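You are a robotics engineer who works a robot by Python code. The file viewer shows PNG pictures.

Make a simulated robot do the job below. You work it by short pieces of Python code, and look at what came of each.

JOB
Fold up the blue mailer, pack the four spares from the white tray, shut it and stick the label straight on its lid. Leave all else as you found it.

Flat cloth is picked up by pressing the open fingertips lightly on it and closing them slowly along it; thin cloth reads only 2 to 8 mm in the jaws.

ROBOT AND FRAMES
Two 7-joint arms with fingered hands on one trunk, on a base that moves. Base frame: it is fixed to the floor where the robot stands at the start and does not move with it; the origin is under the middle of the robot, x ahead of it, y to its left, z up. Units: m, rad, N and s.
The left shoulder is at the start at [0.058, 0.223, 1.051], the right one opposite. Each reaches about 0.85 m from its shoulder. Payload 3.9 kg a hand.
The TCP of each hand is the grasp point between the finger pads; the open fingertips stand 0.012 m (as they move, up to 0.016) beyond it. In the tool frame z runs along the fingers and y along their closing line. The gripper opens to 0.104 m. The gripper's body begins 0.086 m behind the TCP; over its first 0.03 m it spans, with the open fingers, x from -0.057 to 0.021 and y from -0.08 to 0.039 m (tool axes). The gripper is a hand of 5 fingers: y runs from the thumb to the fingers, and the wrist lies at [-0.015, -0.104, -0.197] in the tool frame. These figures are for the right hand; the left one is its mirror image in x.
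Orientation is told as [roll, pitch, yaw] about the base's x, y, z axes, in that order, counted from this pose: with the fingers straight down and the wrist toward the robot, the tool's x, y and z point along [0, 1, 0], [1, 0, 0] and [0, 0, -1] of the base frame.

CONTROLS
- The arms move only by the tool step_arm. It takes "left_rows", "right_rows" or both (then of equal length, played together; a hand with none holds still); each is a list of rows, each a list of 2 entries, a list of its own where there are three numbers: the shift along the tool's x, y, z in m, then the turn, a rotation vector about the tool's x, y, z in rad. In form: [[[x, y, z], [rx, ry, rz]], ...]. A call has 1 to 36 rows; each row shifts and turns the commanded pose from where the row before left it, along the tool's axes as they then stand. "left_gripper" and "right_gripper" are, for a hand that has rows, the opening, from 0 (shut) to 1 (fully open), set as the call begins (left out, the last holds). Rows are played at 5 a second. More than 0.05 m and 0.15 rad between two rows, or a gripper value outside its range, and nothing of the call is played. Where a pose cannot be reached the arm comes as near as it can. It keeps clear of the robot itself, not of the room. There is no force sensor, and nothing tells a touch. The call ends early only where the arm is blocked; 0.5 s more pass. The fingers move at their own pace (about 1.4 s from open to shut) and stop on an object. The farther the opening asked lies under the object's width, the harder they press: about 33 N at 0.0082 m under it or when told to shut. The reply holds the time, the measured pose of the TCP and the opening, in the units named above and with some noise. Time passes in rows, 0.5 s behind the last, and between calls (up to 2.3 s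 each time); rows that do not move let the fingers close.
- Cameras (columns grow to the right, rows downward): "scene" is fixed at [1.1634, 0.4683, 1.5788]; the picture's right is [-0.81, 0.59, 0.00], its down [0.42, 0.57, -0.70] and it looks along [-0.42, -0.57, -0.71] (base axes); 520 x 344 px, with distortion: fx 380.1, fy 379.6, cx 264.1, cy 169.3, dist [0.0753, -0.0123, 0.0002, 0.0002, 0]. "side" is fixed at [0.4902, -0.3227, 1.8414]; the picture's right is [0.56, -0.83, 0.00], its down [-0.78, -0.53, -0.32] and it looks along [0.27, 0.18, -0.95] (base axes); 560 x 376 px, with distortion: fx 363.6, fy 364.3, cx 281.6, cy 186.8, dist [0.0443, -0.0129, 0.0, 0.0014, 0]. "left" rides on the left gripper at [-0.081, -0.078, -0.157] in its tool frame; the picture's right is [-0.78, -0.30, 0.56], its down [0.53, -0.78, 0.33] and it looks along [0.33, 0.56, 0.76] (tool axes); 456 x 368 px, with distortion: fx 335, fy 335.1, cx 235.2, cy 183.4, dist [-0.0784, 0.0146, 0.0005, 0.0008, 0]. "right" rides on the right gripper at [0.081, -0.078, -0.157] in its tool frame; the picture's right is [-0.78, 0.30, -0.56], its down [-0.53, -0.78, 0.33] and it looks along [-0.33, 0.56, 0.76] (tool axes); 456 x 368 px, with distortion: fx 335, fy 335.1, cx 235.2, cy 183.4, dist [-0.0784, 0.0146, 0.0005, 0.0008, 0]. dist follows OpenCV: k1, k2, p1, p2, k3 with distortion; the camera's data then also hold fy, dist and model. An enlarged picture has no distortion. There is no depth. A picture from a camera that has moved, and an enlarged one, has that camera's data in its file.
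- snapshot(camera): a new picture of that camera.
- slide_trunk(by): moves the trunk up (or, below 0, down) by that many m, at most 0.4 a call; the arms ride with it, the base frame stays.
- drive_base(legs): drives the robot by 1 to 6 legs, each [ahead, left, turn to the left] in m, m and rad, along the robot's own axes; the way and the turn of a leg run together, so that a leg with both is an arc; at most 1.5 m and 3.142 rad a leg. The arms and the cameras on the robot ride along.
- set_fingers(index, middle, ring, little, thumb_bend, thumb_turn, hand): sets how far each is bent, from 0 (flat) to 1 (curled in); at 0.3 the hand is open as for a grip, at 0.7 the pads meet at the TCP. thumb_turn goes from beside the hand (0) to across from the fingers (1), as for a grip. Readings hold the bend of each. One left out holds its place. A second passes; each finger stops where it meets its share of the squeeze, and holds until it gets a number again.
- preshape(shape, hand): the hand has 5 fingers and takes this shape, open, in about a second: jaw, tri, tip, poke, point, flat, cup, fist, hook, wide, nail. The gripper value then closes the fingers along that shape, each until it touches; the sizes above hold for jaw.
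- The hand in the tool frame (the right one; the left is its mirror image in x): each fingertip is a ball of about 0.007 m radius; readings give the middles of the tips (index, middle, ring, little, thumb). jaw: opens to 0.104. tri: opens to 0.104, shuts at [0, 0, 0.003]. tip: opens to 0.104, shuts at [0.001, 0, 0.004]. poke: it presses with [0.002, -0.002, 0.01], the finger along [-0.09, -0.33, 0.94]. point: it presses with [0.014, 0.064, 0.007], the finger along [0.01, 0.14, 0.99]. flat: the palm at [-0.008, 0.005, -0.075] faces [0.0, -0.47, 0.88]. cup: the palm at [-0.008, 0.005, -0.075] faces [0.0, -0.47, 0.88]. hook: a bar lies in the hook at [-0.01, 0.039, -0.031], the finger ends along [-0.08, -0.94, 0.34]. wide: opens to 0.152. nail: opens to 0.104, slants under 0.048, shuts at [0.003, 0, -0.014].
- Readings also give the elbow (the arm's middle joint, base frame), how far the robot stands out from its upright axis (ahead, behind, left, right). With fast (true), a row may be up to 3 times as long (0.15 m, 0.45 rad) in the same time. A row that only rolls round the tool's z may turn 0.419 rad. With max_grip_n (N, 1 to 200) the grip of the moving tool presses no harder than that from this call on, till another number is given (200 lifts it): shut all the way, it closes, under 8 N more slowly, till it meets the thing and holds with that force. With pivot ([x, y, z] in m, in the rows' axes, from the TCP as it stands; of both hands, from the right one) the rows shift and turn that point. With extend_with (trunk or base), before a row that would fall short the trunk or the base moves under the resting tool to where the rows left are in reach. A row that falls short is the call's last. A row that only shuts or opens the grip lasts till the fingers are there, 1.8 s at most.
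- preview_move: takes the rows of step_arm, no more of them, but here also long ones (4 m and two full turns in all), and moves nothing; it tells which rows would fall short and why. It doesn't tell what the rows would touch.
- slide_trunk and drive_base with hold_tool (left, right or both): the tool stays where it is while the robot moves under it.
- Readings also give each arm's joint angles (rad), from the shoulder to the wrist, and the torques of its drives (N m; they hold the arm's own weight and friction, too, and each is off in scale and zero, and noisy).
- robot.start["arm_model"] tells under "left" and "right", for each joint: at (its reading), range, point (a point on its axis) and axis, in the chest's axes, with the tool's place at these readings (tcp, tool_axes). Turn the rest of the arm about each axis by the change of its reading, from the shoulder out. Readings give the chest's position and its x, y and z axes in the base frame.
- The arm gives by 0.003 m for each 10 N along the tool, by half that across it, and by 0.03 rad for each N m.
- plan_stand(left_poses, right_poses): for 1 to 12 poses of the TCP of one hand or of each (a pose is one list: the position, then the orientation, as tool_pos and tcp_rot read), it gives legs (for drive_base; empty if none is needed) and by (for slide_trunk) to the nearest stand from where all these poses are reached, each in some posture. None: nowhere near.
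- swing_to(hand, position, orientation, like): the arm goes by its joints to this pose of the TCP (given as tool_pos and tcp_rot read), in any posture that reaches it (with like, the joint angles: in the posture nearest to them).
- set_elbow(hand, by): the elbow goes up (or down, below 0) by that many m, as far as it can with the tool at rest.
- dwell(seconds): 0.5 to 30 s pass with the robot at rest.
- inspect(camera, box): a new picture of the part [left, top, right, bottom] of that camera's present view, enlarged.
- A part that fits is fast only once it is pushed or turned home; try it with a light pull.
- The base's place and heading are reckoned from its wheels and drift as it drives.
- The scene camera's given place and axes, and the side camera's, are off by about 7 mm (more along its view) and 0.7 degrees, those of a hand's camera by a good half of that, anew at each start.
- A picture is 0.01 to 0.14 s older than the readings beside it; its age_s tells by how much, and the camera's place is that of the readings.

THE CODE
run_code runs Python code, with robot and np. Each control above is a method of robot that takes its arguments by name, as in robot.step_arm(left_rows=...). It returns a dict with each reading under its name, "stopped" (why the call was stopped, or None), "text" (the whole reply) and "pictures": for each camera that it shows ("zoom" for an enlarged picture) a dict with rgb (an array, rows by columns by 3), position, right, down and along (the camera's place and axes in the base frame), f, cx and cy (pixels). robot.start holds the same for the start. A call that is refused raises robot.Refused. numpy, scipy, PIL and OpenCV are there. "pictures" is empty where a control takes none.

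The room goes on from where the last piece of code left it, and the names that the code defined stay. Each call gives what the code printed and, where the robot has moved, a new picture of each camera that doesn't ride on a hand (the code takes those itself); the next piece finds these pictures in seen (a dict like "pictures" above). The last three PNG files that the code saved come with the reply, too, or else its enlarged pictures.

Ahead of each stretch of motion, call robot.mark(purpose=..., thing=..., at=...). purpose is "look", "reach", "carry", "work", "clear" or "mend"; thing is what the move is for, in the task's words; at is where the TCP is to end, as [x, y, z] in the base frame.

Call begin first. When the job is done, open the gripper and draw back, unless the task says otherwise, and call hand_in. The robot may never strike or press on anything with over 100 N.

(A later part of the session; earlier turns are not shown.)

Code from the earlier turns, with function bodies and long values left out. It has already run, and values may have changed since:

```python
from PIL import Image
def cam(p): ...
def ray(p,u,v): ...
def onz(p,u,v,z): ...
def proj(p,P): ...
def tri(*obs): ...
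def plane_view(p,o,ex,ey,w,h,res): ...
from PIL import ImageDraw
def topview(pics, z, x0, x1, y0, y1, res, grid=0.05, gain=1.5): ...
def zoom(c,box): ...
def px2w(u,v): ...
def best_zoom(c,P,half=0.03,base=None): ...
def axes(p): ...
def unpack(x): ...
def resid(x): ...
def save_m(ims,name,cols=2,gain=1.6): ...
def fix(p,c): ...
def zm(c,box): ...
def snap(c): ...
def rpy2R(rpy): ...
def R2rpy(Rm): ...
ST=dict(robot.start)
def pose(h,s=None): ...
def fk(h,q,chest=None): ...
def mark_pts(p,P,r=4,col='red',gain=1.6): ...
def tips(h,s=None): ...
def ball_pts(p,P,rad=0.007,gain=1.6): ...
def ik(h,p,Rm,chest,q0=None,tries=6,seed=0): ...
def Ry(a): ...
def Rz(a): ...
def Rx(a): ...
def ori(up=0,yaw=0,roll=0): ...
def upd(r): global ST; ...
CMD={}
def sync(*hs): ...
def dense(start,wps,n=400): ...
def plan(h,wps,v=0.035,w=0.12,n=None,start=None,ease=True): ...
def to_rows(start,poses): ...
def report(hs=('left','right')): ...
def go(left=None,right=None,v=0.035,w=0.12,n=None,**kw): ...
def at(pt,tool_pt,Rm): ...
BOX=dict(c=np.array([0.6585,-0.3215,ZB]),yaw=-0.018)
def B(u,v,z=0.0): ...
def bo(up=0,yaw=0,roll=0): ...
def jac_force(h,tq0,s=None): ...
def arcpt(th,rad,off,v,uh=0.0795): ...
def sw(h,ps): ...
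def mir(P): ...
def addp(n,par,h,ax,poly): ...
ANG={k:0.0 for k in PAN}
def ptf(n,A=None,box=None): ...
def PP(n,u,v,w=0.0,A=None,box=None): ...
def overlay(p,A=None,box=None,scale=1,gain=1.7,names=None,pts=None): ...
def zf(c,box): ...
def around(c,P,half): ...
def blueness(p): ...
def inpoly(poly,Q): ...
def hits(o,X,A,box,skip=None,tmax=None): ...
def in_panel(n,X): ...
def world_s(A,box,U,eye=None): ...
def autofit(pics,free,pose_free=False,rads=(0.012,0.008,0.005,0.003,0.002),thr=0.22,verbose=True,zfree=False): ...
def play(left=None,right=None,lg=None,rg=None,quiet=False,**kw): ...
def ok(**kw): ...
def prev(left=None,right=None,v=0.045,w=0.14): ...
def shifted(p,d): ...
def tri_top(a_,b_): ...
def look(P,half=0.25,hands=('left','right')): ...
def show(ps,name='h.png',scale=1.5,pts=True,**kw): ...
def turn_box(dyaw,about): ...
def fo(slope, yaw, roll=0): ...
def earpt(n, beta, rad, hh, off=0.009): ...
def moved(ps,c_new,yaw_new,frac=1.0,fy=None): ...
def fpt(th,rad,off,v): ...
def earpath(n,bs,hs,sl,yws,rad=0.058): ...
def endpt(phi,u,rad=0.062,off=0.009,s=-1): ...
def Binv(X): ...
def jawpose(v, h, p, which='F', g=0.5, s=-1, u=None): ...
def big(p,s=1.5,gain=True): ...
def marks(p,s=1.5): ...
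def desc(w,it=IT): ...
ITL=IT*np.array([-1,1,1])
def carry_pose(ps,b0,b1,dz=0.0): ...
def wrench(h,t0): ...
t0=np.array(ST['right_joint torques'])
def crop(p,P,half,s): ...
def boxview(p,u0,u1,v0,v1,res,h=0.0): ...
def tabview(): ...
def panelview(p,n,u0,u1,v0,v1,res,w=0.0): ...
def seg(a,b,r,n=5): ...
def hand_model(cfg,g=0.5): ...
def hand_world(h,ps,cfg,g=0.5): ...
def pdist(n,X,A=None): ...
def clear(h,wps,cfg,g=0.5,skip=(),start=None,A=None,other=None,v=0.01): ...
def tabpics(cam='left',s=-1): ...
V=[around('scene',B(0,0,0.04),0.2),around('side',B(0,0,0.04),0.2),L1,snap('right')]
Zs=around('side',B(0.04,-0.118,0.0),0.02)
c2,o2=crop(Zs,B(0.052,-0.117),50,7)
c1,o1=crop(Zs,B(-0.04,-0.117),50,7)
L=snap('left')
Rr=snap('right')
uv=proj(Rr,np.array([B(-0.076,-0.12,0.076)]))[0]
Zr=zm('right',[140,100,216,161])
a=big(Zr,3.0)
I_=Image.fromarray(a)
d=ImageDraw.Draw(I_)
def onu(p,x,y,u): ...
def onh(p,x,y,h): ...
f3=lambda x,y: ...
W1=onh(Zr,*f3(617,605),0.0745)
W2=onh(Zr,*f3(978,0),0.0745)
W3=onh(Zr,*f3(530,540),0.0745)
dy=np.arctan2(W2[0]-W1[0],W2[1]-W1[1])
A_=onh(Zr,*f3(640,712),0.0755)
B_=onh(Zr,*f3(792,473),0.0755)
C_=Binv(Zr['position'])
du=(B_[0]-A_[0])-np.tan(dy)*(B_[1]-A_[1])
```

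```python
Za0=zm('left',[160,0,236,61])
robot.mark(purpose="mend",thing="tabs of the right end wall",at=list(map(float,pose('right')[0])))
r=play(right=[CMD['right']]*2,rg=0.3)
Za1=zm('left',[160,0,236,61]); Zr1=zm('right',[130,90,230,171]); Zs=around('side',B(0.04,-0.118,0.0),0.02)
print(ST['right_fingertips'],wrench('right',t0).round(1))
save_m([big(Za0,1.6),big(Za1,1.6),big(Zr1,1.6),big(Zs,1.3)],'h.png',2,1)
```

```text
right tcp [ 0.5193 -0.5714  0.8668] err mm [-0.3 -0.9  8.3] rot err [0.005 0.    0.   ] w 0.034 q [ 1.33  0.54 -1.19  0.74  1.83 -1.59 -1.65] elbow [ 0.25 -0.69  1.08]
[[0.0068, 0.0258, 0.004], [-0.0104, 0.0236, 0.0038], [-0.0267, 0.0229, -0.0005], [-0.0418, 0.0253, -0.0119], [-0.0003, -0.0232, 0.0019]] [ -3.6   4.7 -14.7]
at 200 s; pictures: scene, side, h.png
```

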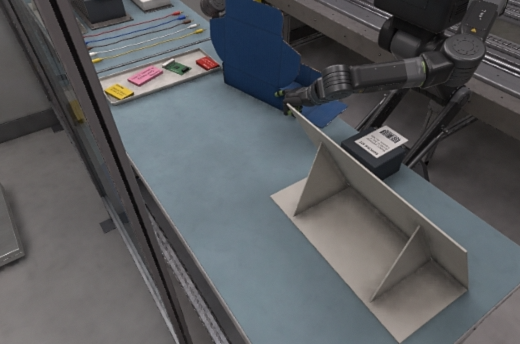

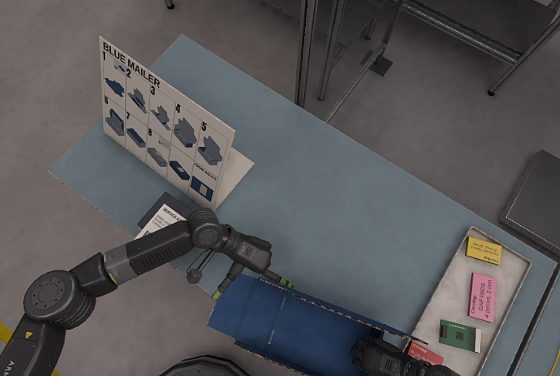

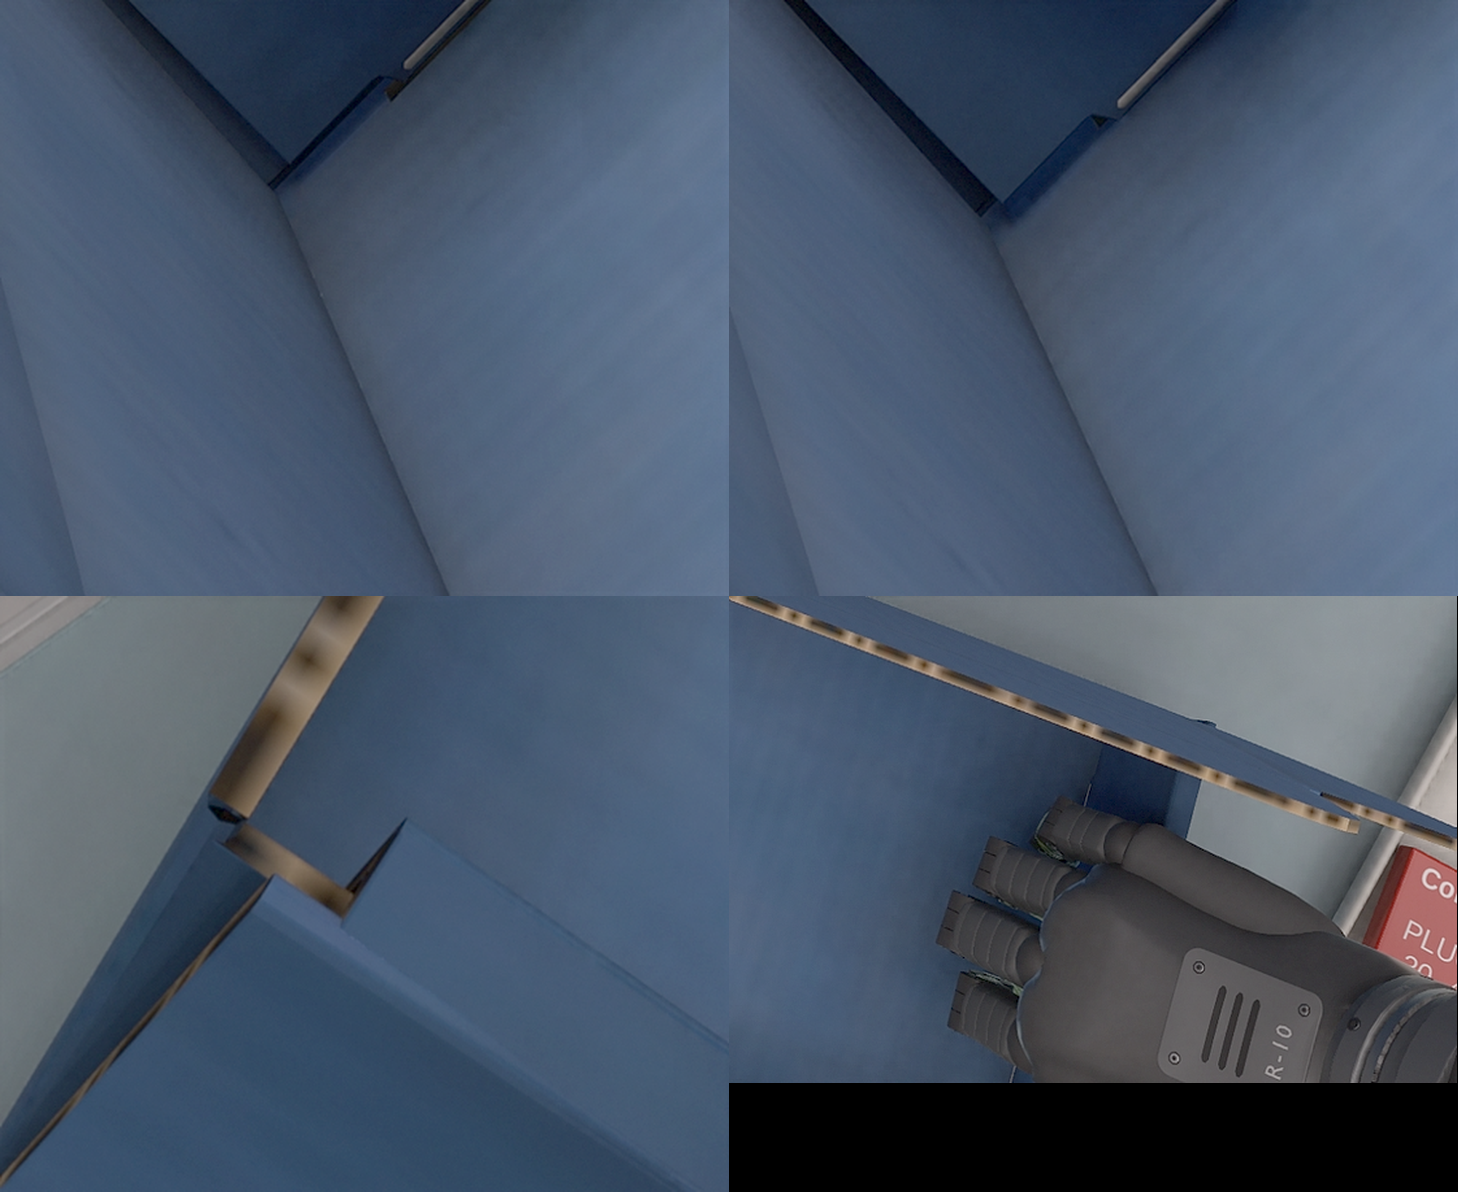

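```python
V=[around('scene',B(0,0,0.04),0.2),around('side',B(0,0,0.04),0.2),snap('left'),snap('right')]
BOX['c']=BOX['c']+Rz(BOX['yaw'])@np.array([0,0.005,0]); ANG['front']=86.5
autofit(V,['back','front'],pose_free=True,rads=(0.006,0.004,0.003,0.002))
print(Binv(pose('right')[0]),Binv(CMD['left'][0]+CMD['left'][1]@ITL))
hi=jawpose(-0.1215,0.064,0,'C',u=-0.013)
lt=at(B(0.0815,0.112,0.052),ITL,fo(24,-92))
print(clear('left',[lt],'index'))
robot.mark(purpose="mend",thing="tabs of the right end wall",at=list(map(float,hi[0])))
r=go(left=[lt],right=[(CMD['right'][0]+[0,0,0.012],CMD['right'][1]),hi],v=0.015,w=0.06)
r=play(right=[hi]*5,rg=0.0,max_grip_n=40)
L0,T0_=tabpics(); t0=np.array(ST['right_joint torques']); print(ST['right_fingertips'])
save_m([big(L0,1.6),T0_[0],big(zm('right',[130,130,260,235]),1.6),big(around('side',B(0.04,-0.118,0.0),0.02),1.3)],'h.png',2,1)
```

```text
fit {'back': (91.0, 30), 'front': (86.9, 13)} box [ 0.5007 -0.4427  0.8495] 0.2495 n [93, 34, 18, 40] med mm 0.5
[-0.01375849 -0.12934184  0.0173    ] [0.08644778 0.10892744 0.052     ]
{'back': ('-0.0046', 'tip', '3'), 'beL': ('-0.0062', 'index', '3'), 'dL': ('0.0065', 'index', '0')}
left tcp [ 0.5457 -0.2269  0.8525] err mm [ 0.8 -1.8  0.5] rot err [ 0.005  0.001 -0.003] w 0.1686 q [ 1.19  0.52 -1.24  1.05  2.05 -0.95 -1.18] elbow [0.25 0.06 1.05]
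right tcp [ 0.518  -0.5652  0.9127] err mm [-0.1 -1.6 -0.8] rot err [-0.01  -0.001 -0.003] w 0.0297 q [ 1.39  0.56 -1.18  0.78  1.88 -1.66 -1.61] elbow [ 0.26 -0.69  1.11]
right tcp [ 0.5166 -0.5657  0.9122] err mm [-1.5 -2.1 -1.3] rot err [-0.01  -0.001 -0.003] w 0.0179 q [ 1.39  0.56 -1.18  0.78  1.88 -1.66 -1.61] elbow [ 0.25 -0.69  1.11]
[[0.0065, 0.0108, 0.0028], [-0.0114, 0.0143, 0.0021], [-0.0279, 0.0119, 0.0], [-0.0429, 0.0139, -0.0121], [0.0005, -0.0103, 0.0006]]
at 203 s; pictures: scene, side, h.png
```

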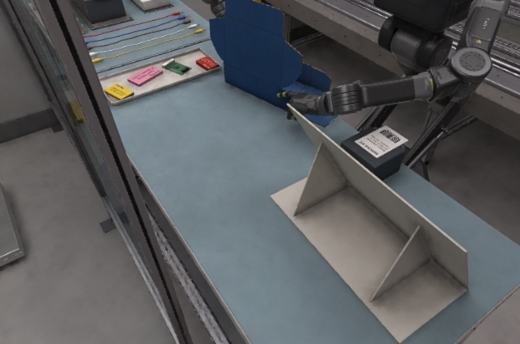

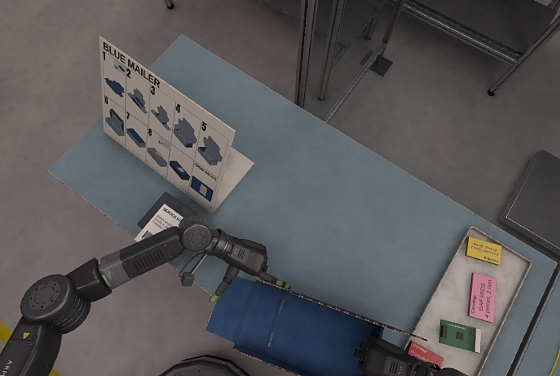

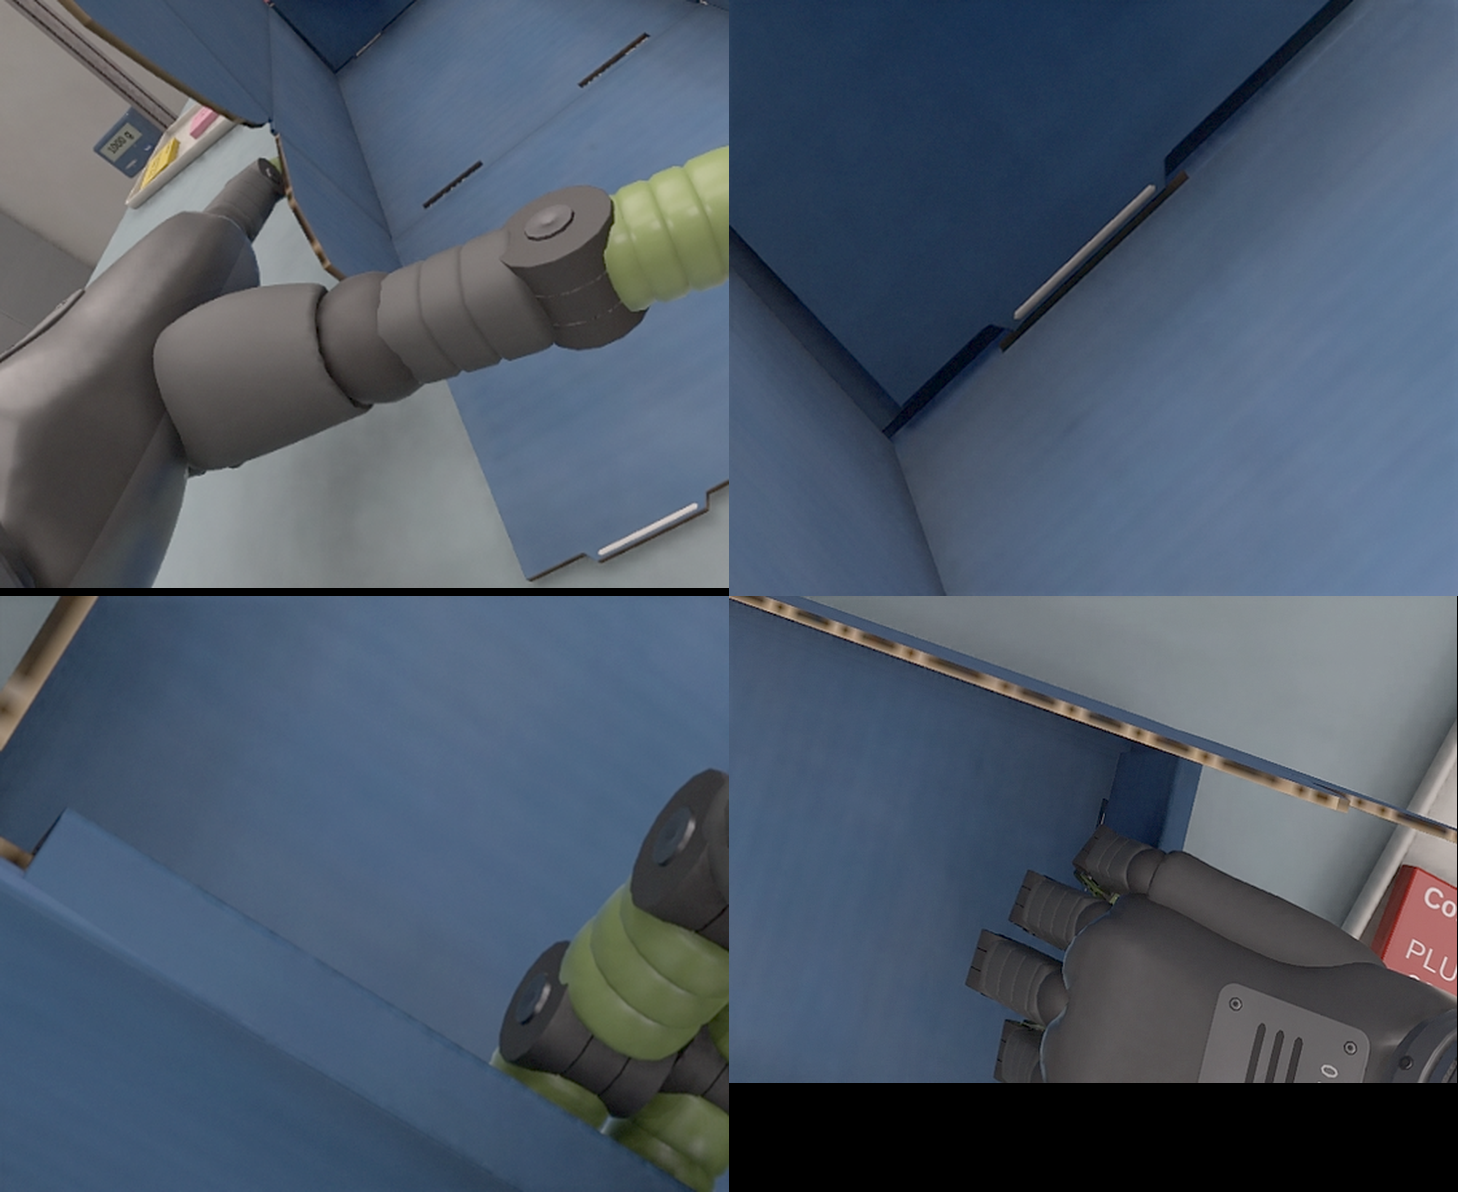

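```python
robot.mark(purpose="mend",thing="tabs of the right end wall",at=list(map(float,hi[0]-[0,0,0.005])))
r=go(right=[(hi[0]-[0,0,0.019],hi[1])],v=0.005)
L1,T1_=tabpics(); print(ST['right_fingertips'],wrench('right',t0).round(1))
save_m([T0_[0],T1_[0],big(zm('right',[100,130,230,235]),1.6),big(around('side',B(0.04,-0.118,0.0),0.02),1.3)],'h.png',2,1)
```

```text
right tcp [ 0.5179 -0.5642  0.9085] err mm [-0.2 -0.6 14. ] rot err [ 0.004 -0.013  0.005] w 0.009 q [ 1.38  0.54 -1.17  0.74  1.87 -1.66 -1.65] elbow [ 0.25 -0.69  1.1 ]
[[0.006, 0.0079, 0.0033], [-0.01, 0.0089, 0.002], [-0.0284, 0.0103, 0.0005], [-0.0432, 0.0089, -0.0117], [0.001, -0.0087, 0.0009]] [ -0.8   2.7 -28.8]
at 205 s; pictures: scene, side, h.png
```

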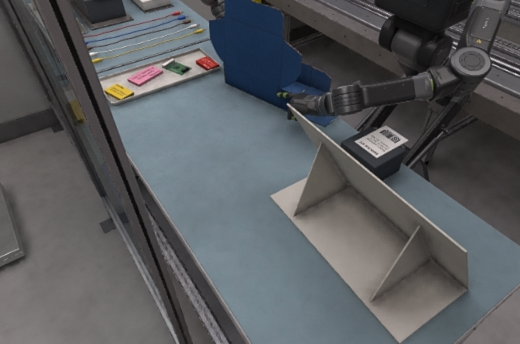

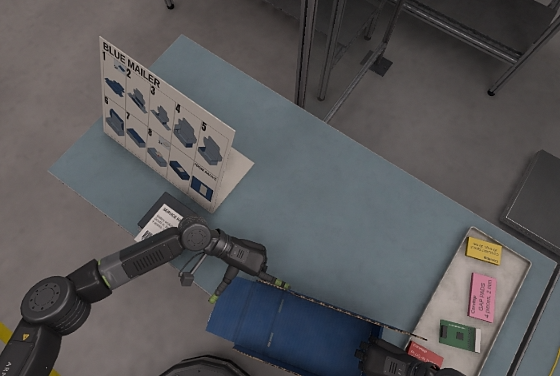

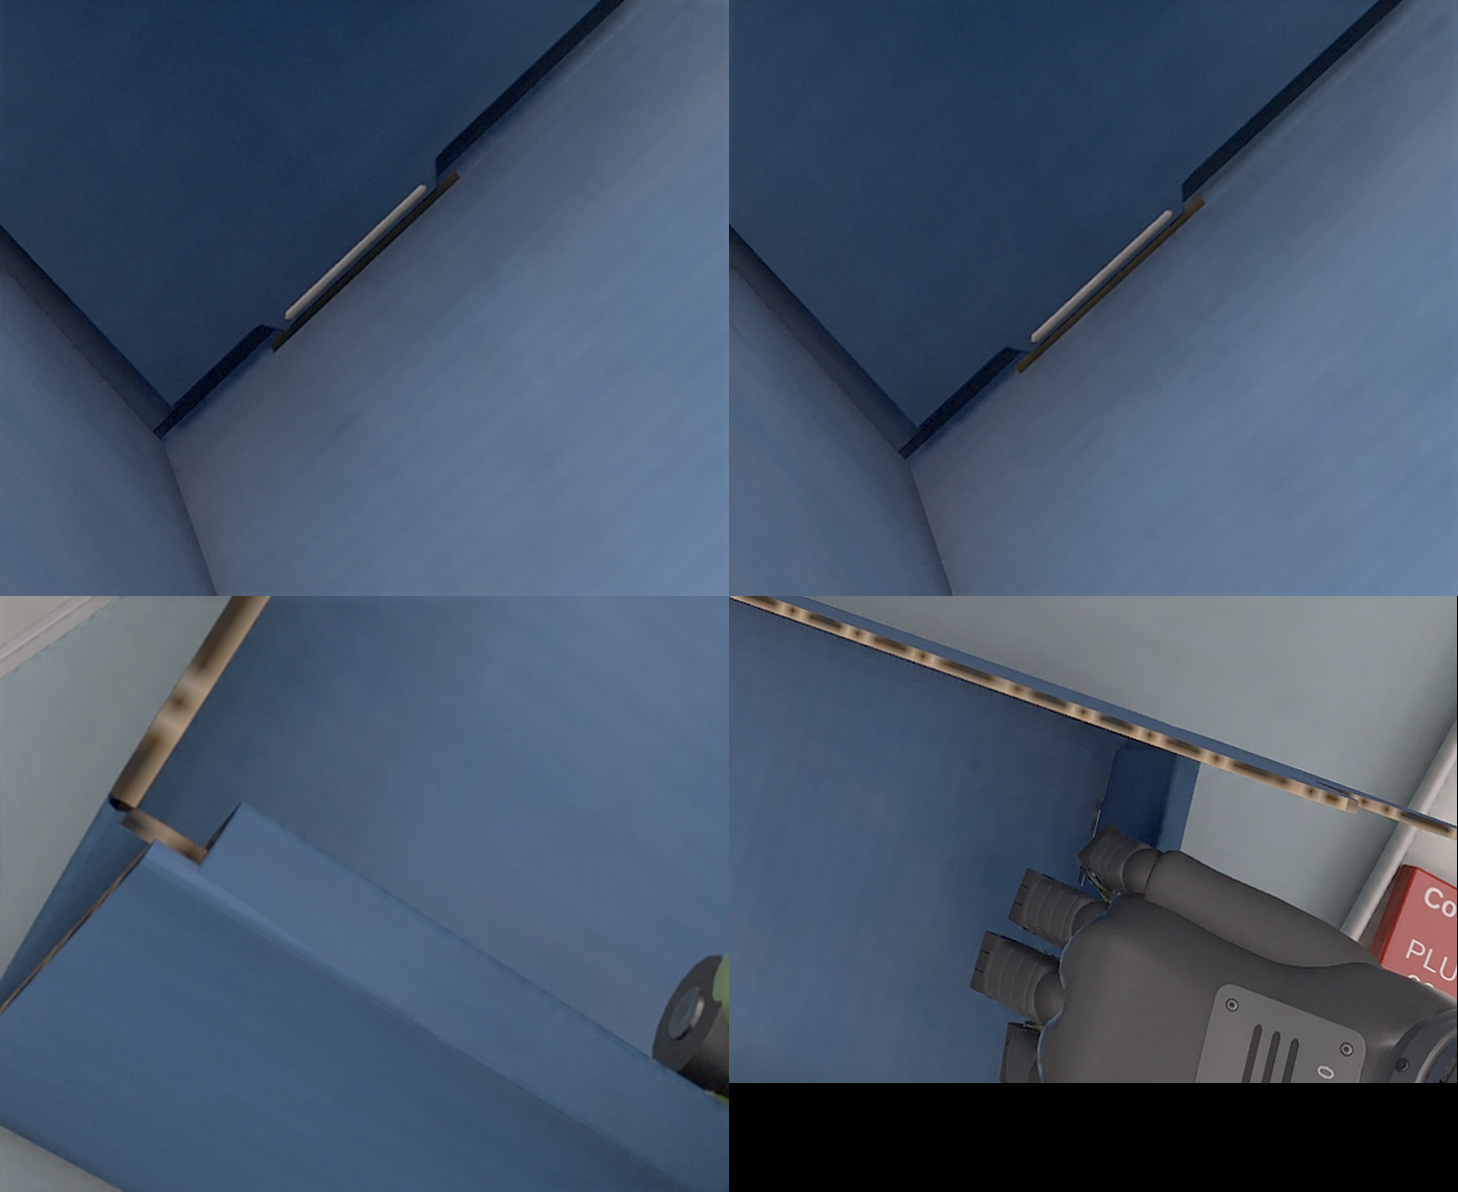

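```python
print(ST['left_bend'],ST['left_fingertips'])
pL,RL=pose('left')
def toolview(p,x,res=0.0002):
    # plane x=const of the left tool frame; picture right = +y, down = +z
    return plane_view(p,pL+RL@np.array([x,-0.06,-0.12]),RL[:,1],RL[:,2],0.17,0.14,res)
Zc=around('scene',pL+RL@np.array([0.03,0.02,-0.04]),0.07); Zs=around('side',pL+RL@np.array([0.03,0.02,-0.04]),0.07)
print(RL.T@(Zc['position']-pL),RL.T@(Zs['position']-pL))
out=[]
for Z_,x in((Zc,0.045),):
    im=toolview(Z_,x).astype(float); I_=Image.fromarray((255*(im/255)**0.55).astype('uint8')); d=ImageDraw.Draw(I_)
    for y in np.arange(-0.06,0.111,0.02):
        for z in np.arange(-0.12,0.021,0.02):
            a,b=(y+0.06)/0.0002,(z+0.12)/0.0002; d.ellipse([a-1,b-1,a+1,b+1],fill=(255,255,0)); d.text((a+2,b),f'{y:.2f},{z:.2f}',fill=(255,255,0))
    for t in ST['left_fingertips']:
        a,b=(t[1]+0.06)/0.0002,(t[2]+0.12)/0.0002; d.ellipse([a-4,b-4,a+4,b+4],outline=(255,0,0))
    out.append(np.array(I_))
save_m(out+[big(Zc),big(Zs)],'h.png',2,1)
```

```text
[0.0, 1.0, 1.0, 1.0, 0.0, 0.02] [[-0.0106, 0.0993, -0.0269], [0.0105, -0.0067, -0.0576], [0.026, -0.0096, -0.0627], [0.0358, -0.0105, -0.0665], [-0.1071, -0.0468, -0.0903]]
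[ 0.74950558 -0.31097135 -0.84996301] [-0.07899625  0.3756365  -0.91497563]
at 205 s; pictures: h.png
```

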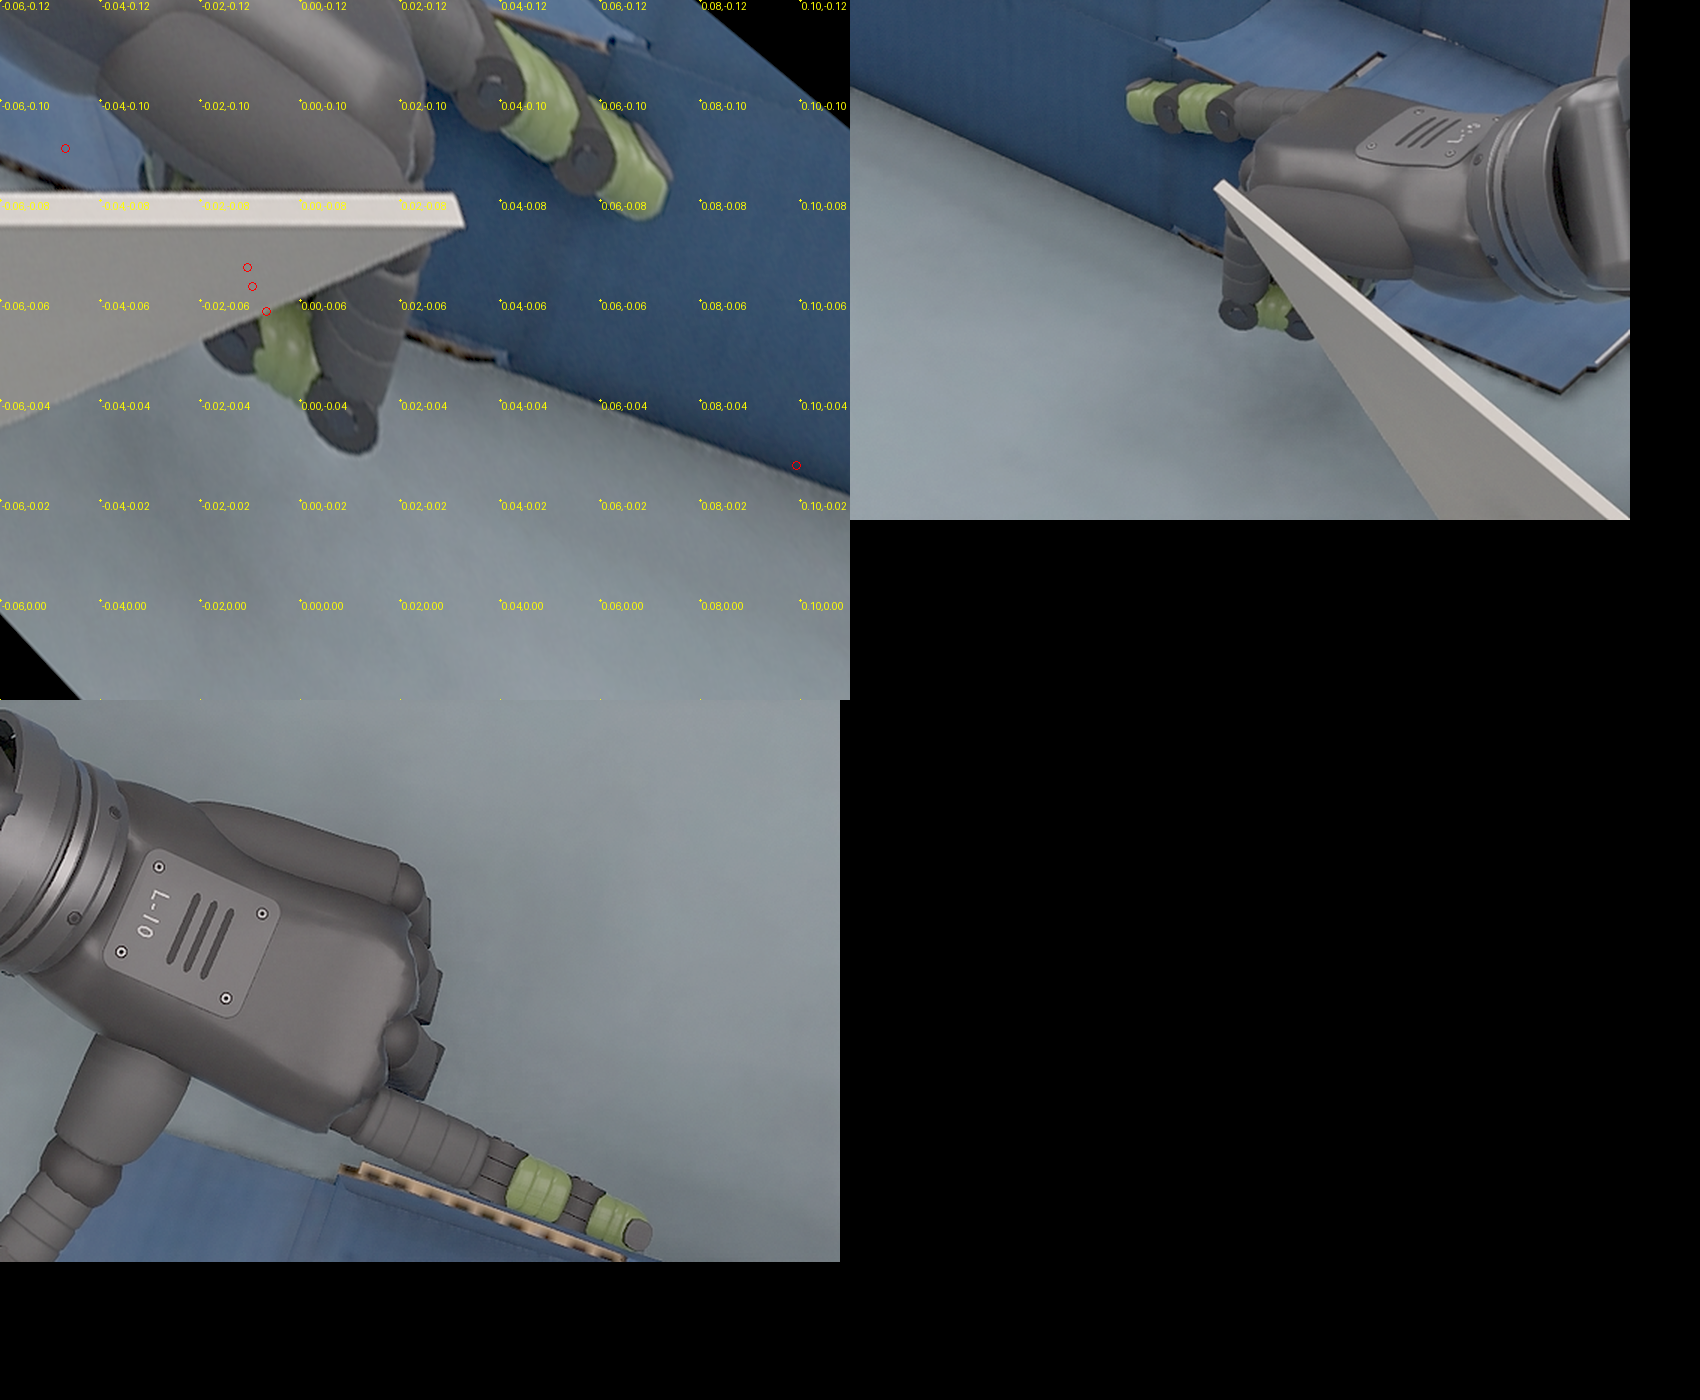

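```python
up1=jawpose(-0.114,0.072,0,'C',u=-0.013); up2=jawpose(-0.108,0.102,2,'C',u=-0.013)
robot.mark(purpose="mend",thing="right end wall of the mailer",at=list(map(float,up2[0])))
r=play(right=[hi],quiet=True)
r=go(right=[up1,up2],v=0.012,rg=0.7)
r=upd(robot.preshape(shape='tri',hand='right'))
r=upd(robot.dwell(seconds=0.5))
print(ST['right_bend'],ST['right_fingertips'])
V=[around('scene',B(0,0,0.04),0.2),around('side',B(0,0,0.04),0.2),snap('left'),snap('right')]
ANG.update(outR=86,brR=60,inR=62)
autofit(V,['back','front','outR','inR'],pose_free=True,rads=(0.012,0.008,0.005,0.003,0.002))
show(V)
```

```text
right tcp [ 0.5141 -0.5516  0.9526] err mm [-0.7 -1.1  1.1] rot err [-0.008 -0.002  0.003] w 0.0688 q [ 1.44  0.56 -1.17  0.82  1.93 -1.7  -1.54] elbow [ 0.26 -0.69  1.12]
[0.3, 0.3, 0.94, 0.96, 0.33, 0.98] [[0.0083, 0.0589, 0.0032], [-0.009, 0.0588, 0.0041], [-0.0248, -0.0079, -0.0538], [-0.0374, -0.0096, -0.0609], [-0.0002, -0.0604, 0.0023]]
fit {'back': (89.2, 30), 'front': (87.0, 12), 'outR': (87.5, 28), 'inR': (83.7, 16)} box [ 0.493  -0.439   0.8495] 0.2622 n [97, 35, 10, 110] med mm 0.59
at 209 s; pictures: scene, side, h.png
```

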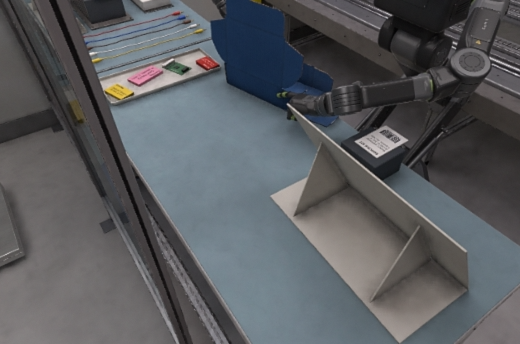

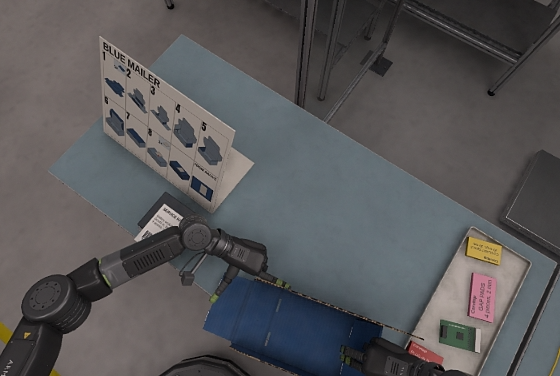

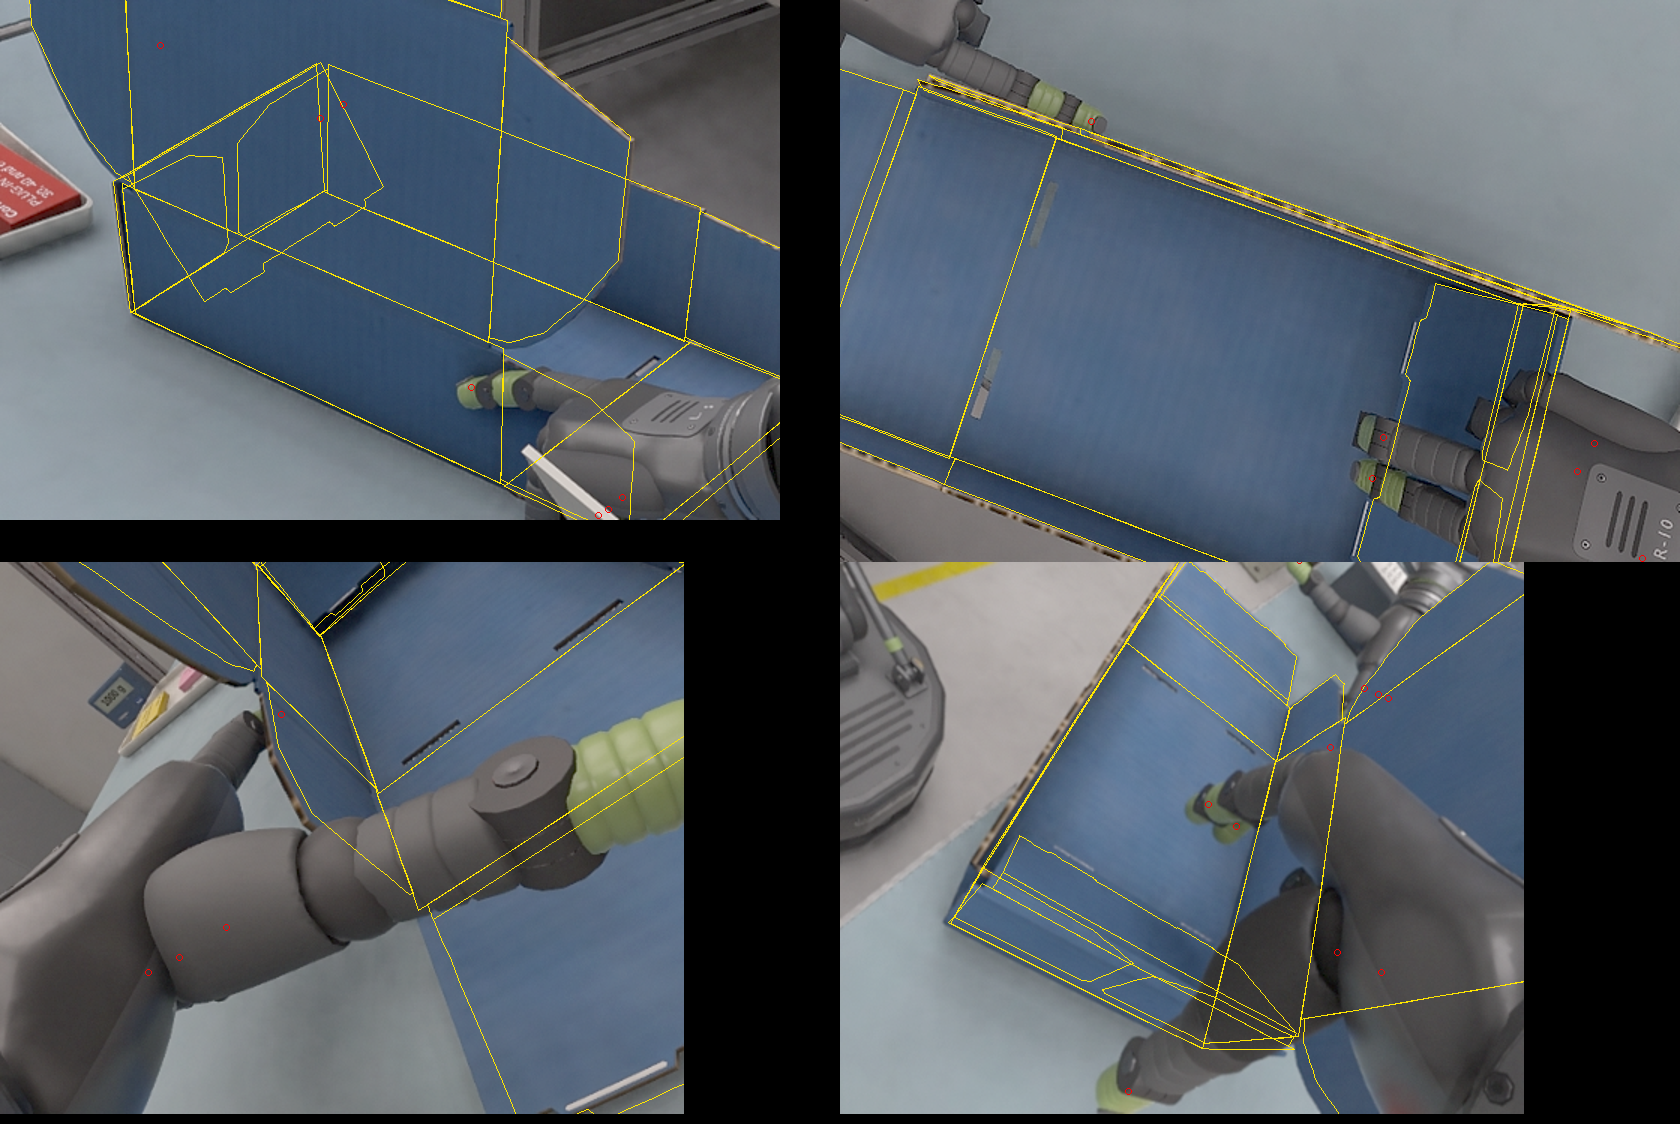

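```python
d1=jawpose(-0.114,0.075,0,'C',u=-0.013); d2=jawpose(-0.134,0.053,0,'T',g=0.35,u=-0.013); d3=jawpose(-0.1215,0.056,0,'C',u=-0.013)
robot.mark(purpose="mend",thing="tabs of the right end wall",at=list(map(float,d3[0]-[0,0,0.008])))
r=go(right=[d1,d2],v=0.014,rg=0.35)
m=((d2[0]+d3[0])/2,d3[1])
r=play(right=[m,d3,d3,d3,d3,d3],rg=0.0,max_grip_n=15)
L0,T0_=tabpics(); t0=np.array(ST['right_joint torques']); print(ST['right_fingertips'])
r=go(right=[(d3[0]-[0,0,0.020],d3[1])],v=0.005)
L1,T1_=tabpics(); print(ST['right_fingertips'],wrench('right',t0).round(1),Binv(pose('right')[0]))
save_m([T0_[0],T1_[0],big(snap('right'),1.6),big(around('side',B(0.04,-0.118,0.0),0.02),1.3)],'h.png',2,1)
```

```text
right tcp [ 0.5087 -0.5462  0.9055] err mm [ 0.3  0.3 -1. ] rot err [ 0.     0.002 -0.002] w 0.0362 q [ 1.36  0.57 -1.18  0.87  1.89 -1.63 -1.56] elbow [ 0.25 -0.69  1.1 ]
right tcp [ 0.5114 -0.5597  0.9052] err mm [-0.5  0.  -0.3] rot err [0.    0.002 0.   ] w 0.0185 q [ 1.37  0.56 -1.17  0.82  1.88 -1.65 -1.61] elbow [ 0.25 -0.69  1.1 ]
[[0.0082, 0.0125, 0.0031], [-0.009, 0.0127, 0.002], [-0.0247, -0.0058, -0.0631], [-0.037, -0.0069, -0.0683], [-0.0005, -0.0072, 0.0002]]
right tcp [ 0.5127 -0.5597  0.8986] err mm [ 0.8  0.  13.1] rot err [ 0.007 -0.006 -0.002] w 0.0128 q [ 1.35  0.55 -1.16  0.78  1.88 -1.64 -1.64] elbow [ 0.25 -0.69  1.1 ]
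[[0.0086, 0.0094, 0.002], [-0.0091, 0.0101, 0.0015], [-0.0244, -0.0046, -0.0642], [-0.0372, -0.0058, -0.0709], [-0.0001, -0.0076, 0.001]] [  0.3   2.9 -26.9] [-0.01225277 -0.12167567  0.0491    ]
at 213 s; pictures: scene, side, h.png
```

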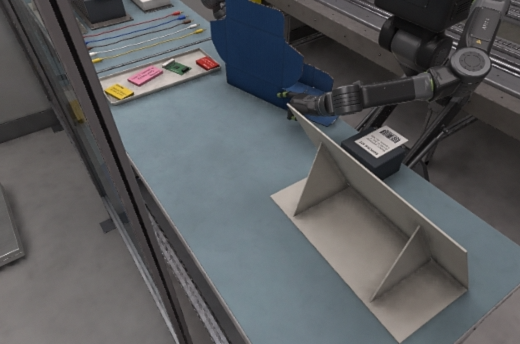

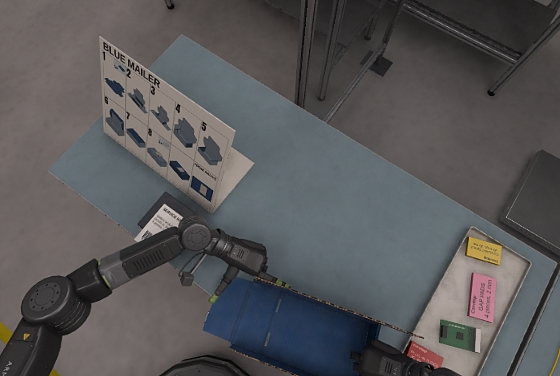

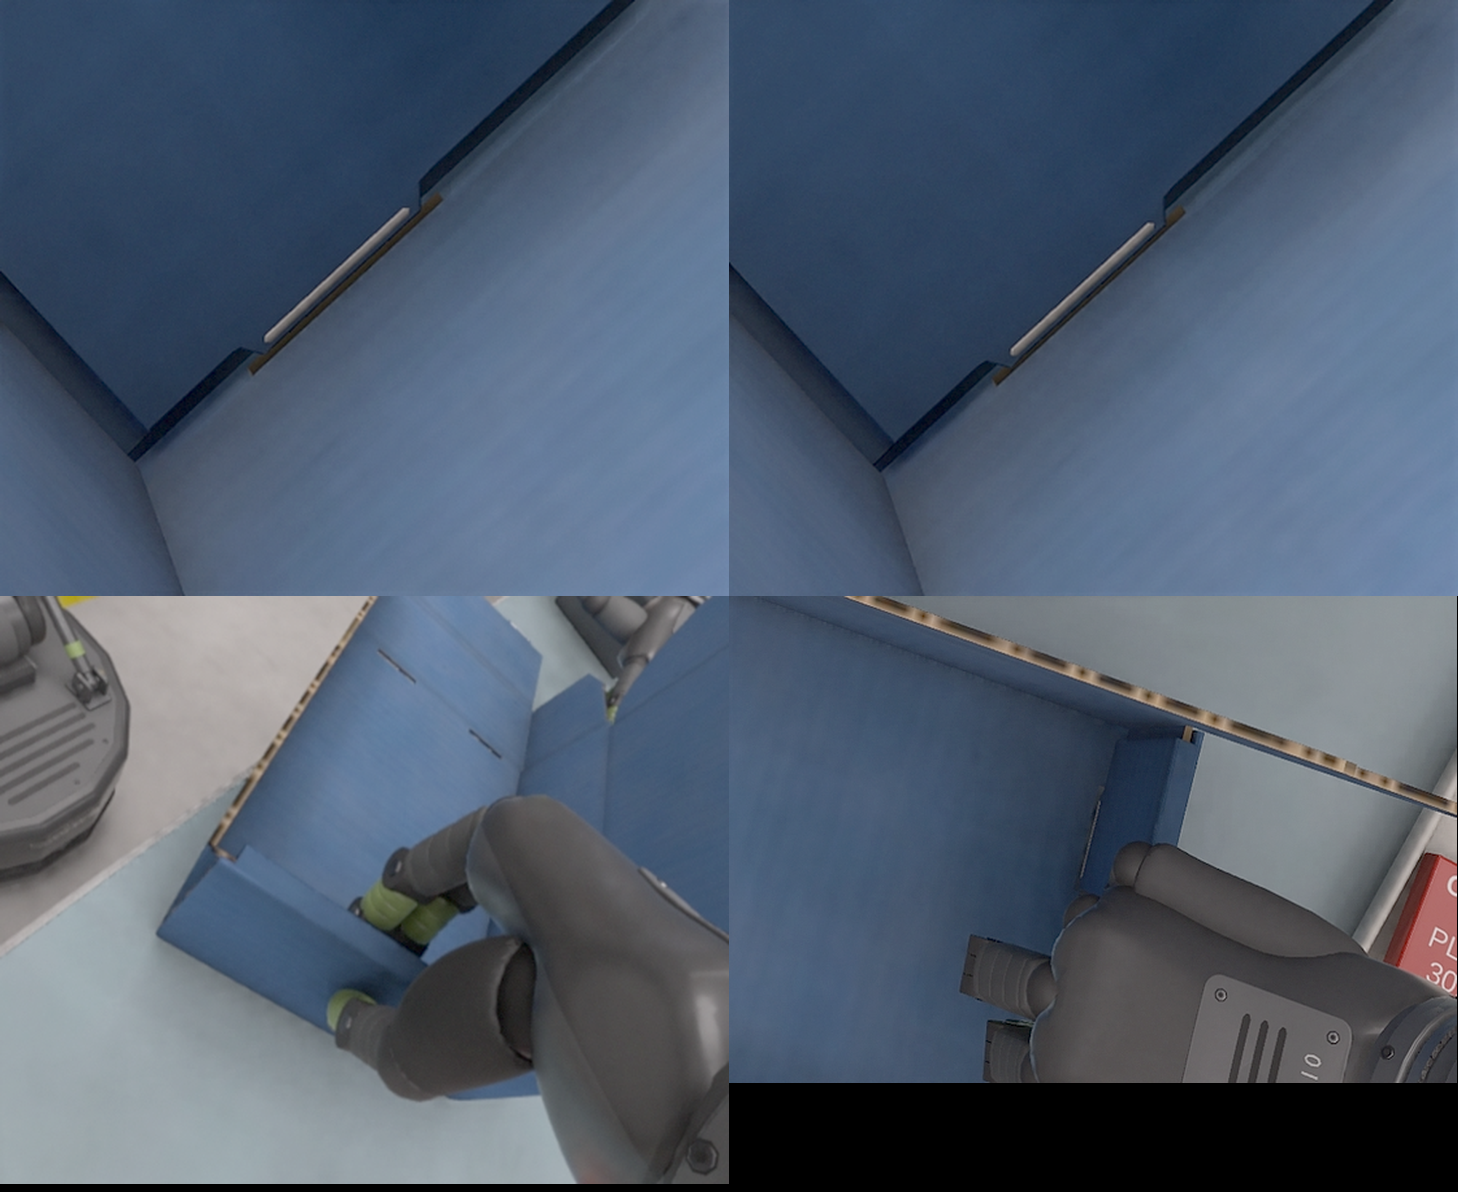

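```python
def sidetab(u=0.045,s=-1):
    Zs=around('side',B(u,s*0.118,0.0),0.02); return crop(Zs,B(u,s*0.117),50,7)[0]
S1=sidetab()
r=play(right=[CMD['right']]*5,rg=0.0,max_grip_n=40)
L2,T2_=tabpics(); S2=sidetab(); print(ST['right_fingertips'],wrench('right',t0).round(1),Binv(pose('right')[0]))
save_m([T1_[0],T2_[0],S1,S2],'h.png',2,1)
```

```text
right tcp [ 0.5126 -0.5596  0.8973] err mm [ 0.7  0.1 11.8] rot err [ 0.007 -0.003 -0.001] w 0.0098 q [ 1.35  0.55 -1.16  0.78  1.87 -1.64 -1.64] elbow [ 0.25 -0.69  1.1 ]
[[0.0069, 0.0095, 0.002], [-0.0065, 0.0094, 0.0015], [-0.0244, -0.0046, -0.0642], [-0.0372, -0.0058, -0.0709], [0.0004, -0.0084, 0.0012]] [ -1.4   2.9 -24. ] [-0.01232344 -0.12155317  0.0478    ]
at 215 s; pictures: scene, side, h.png
```

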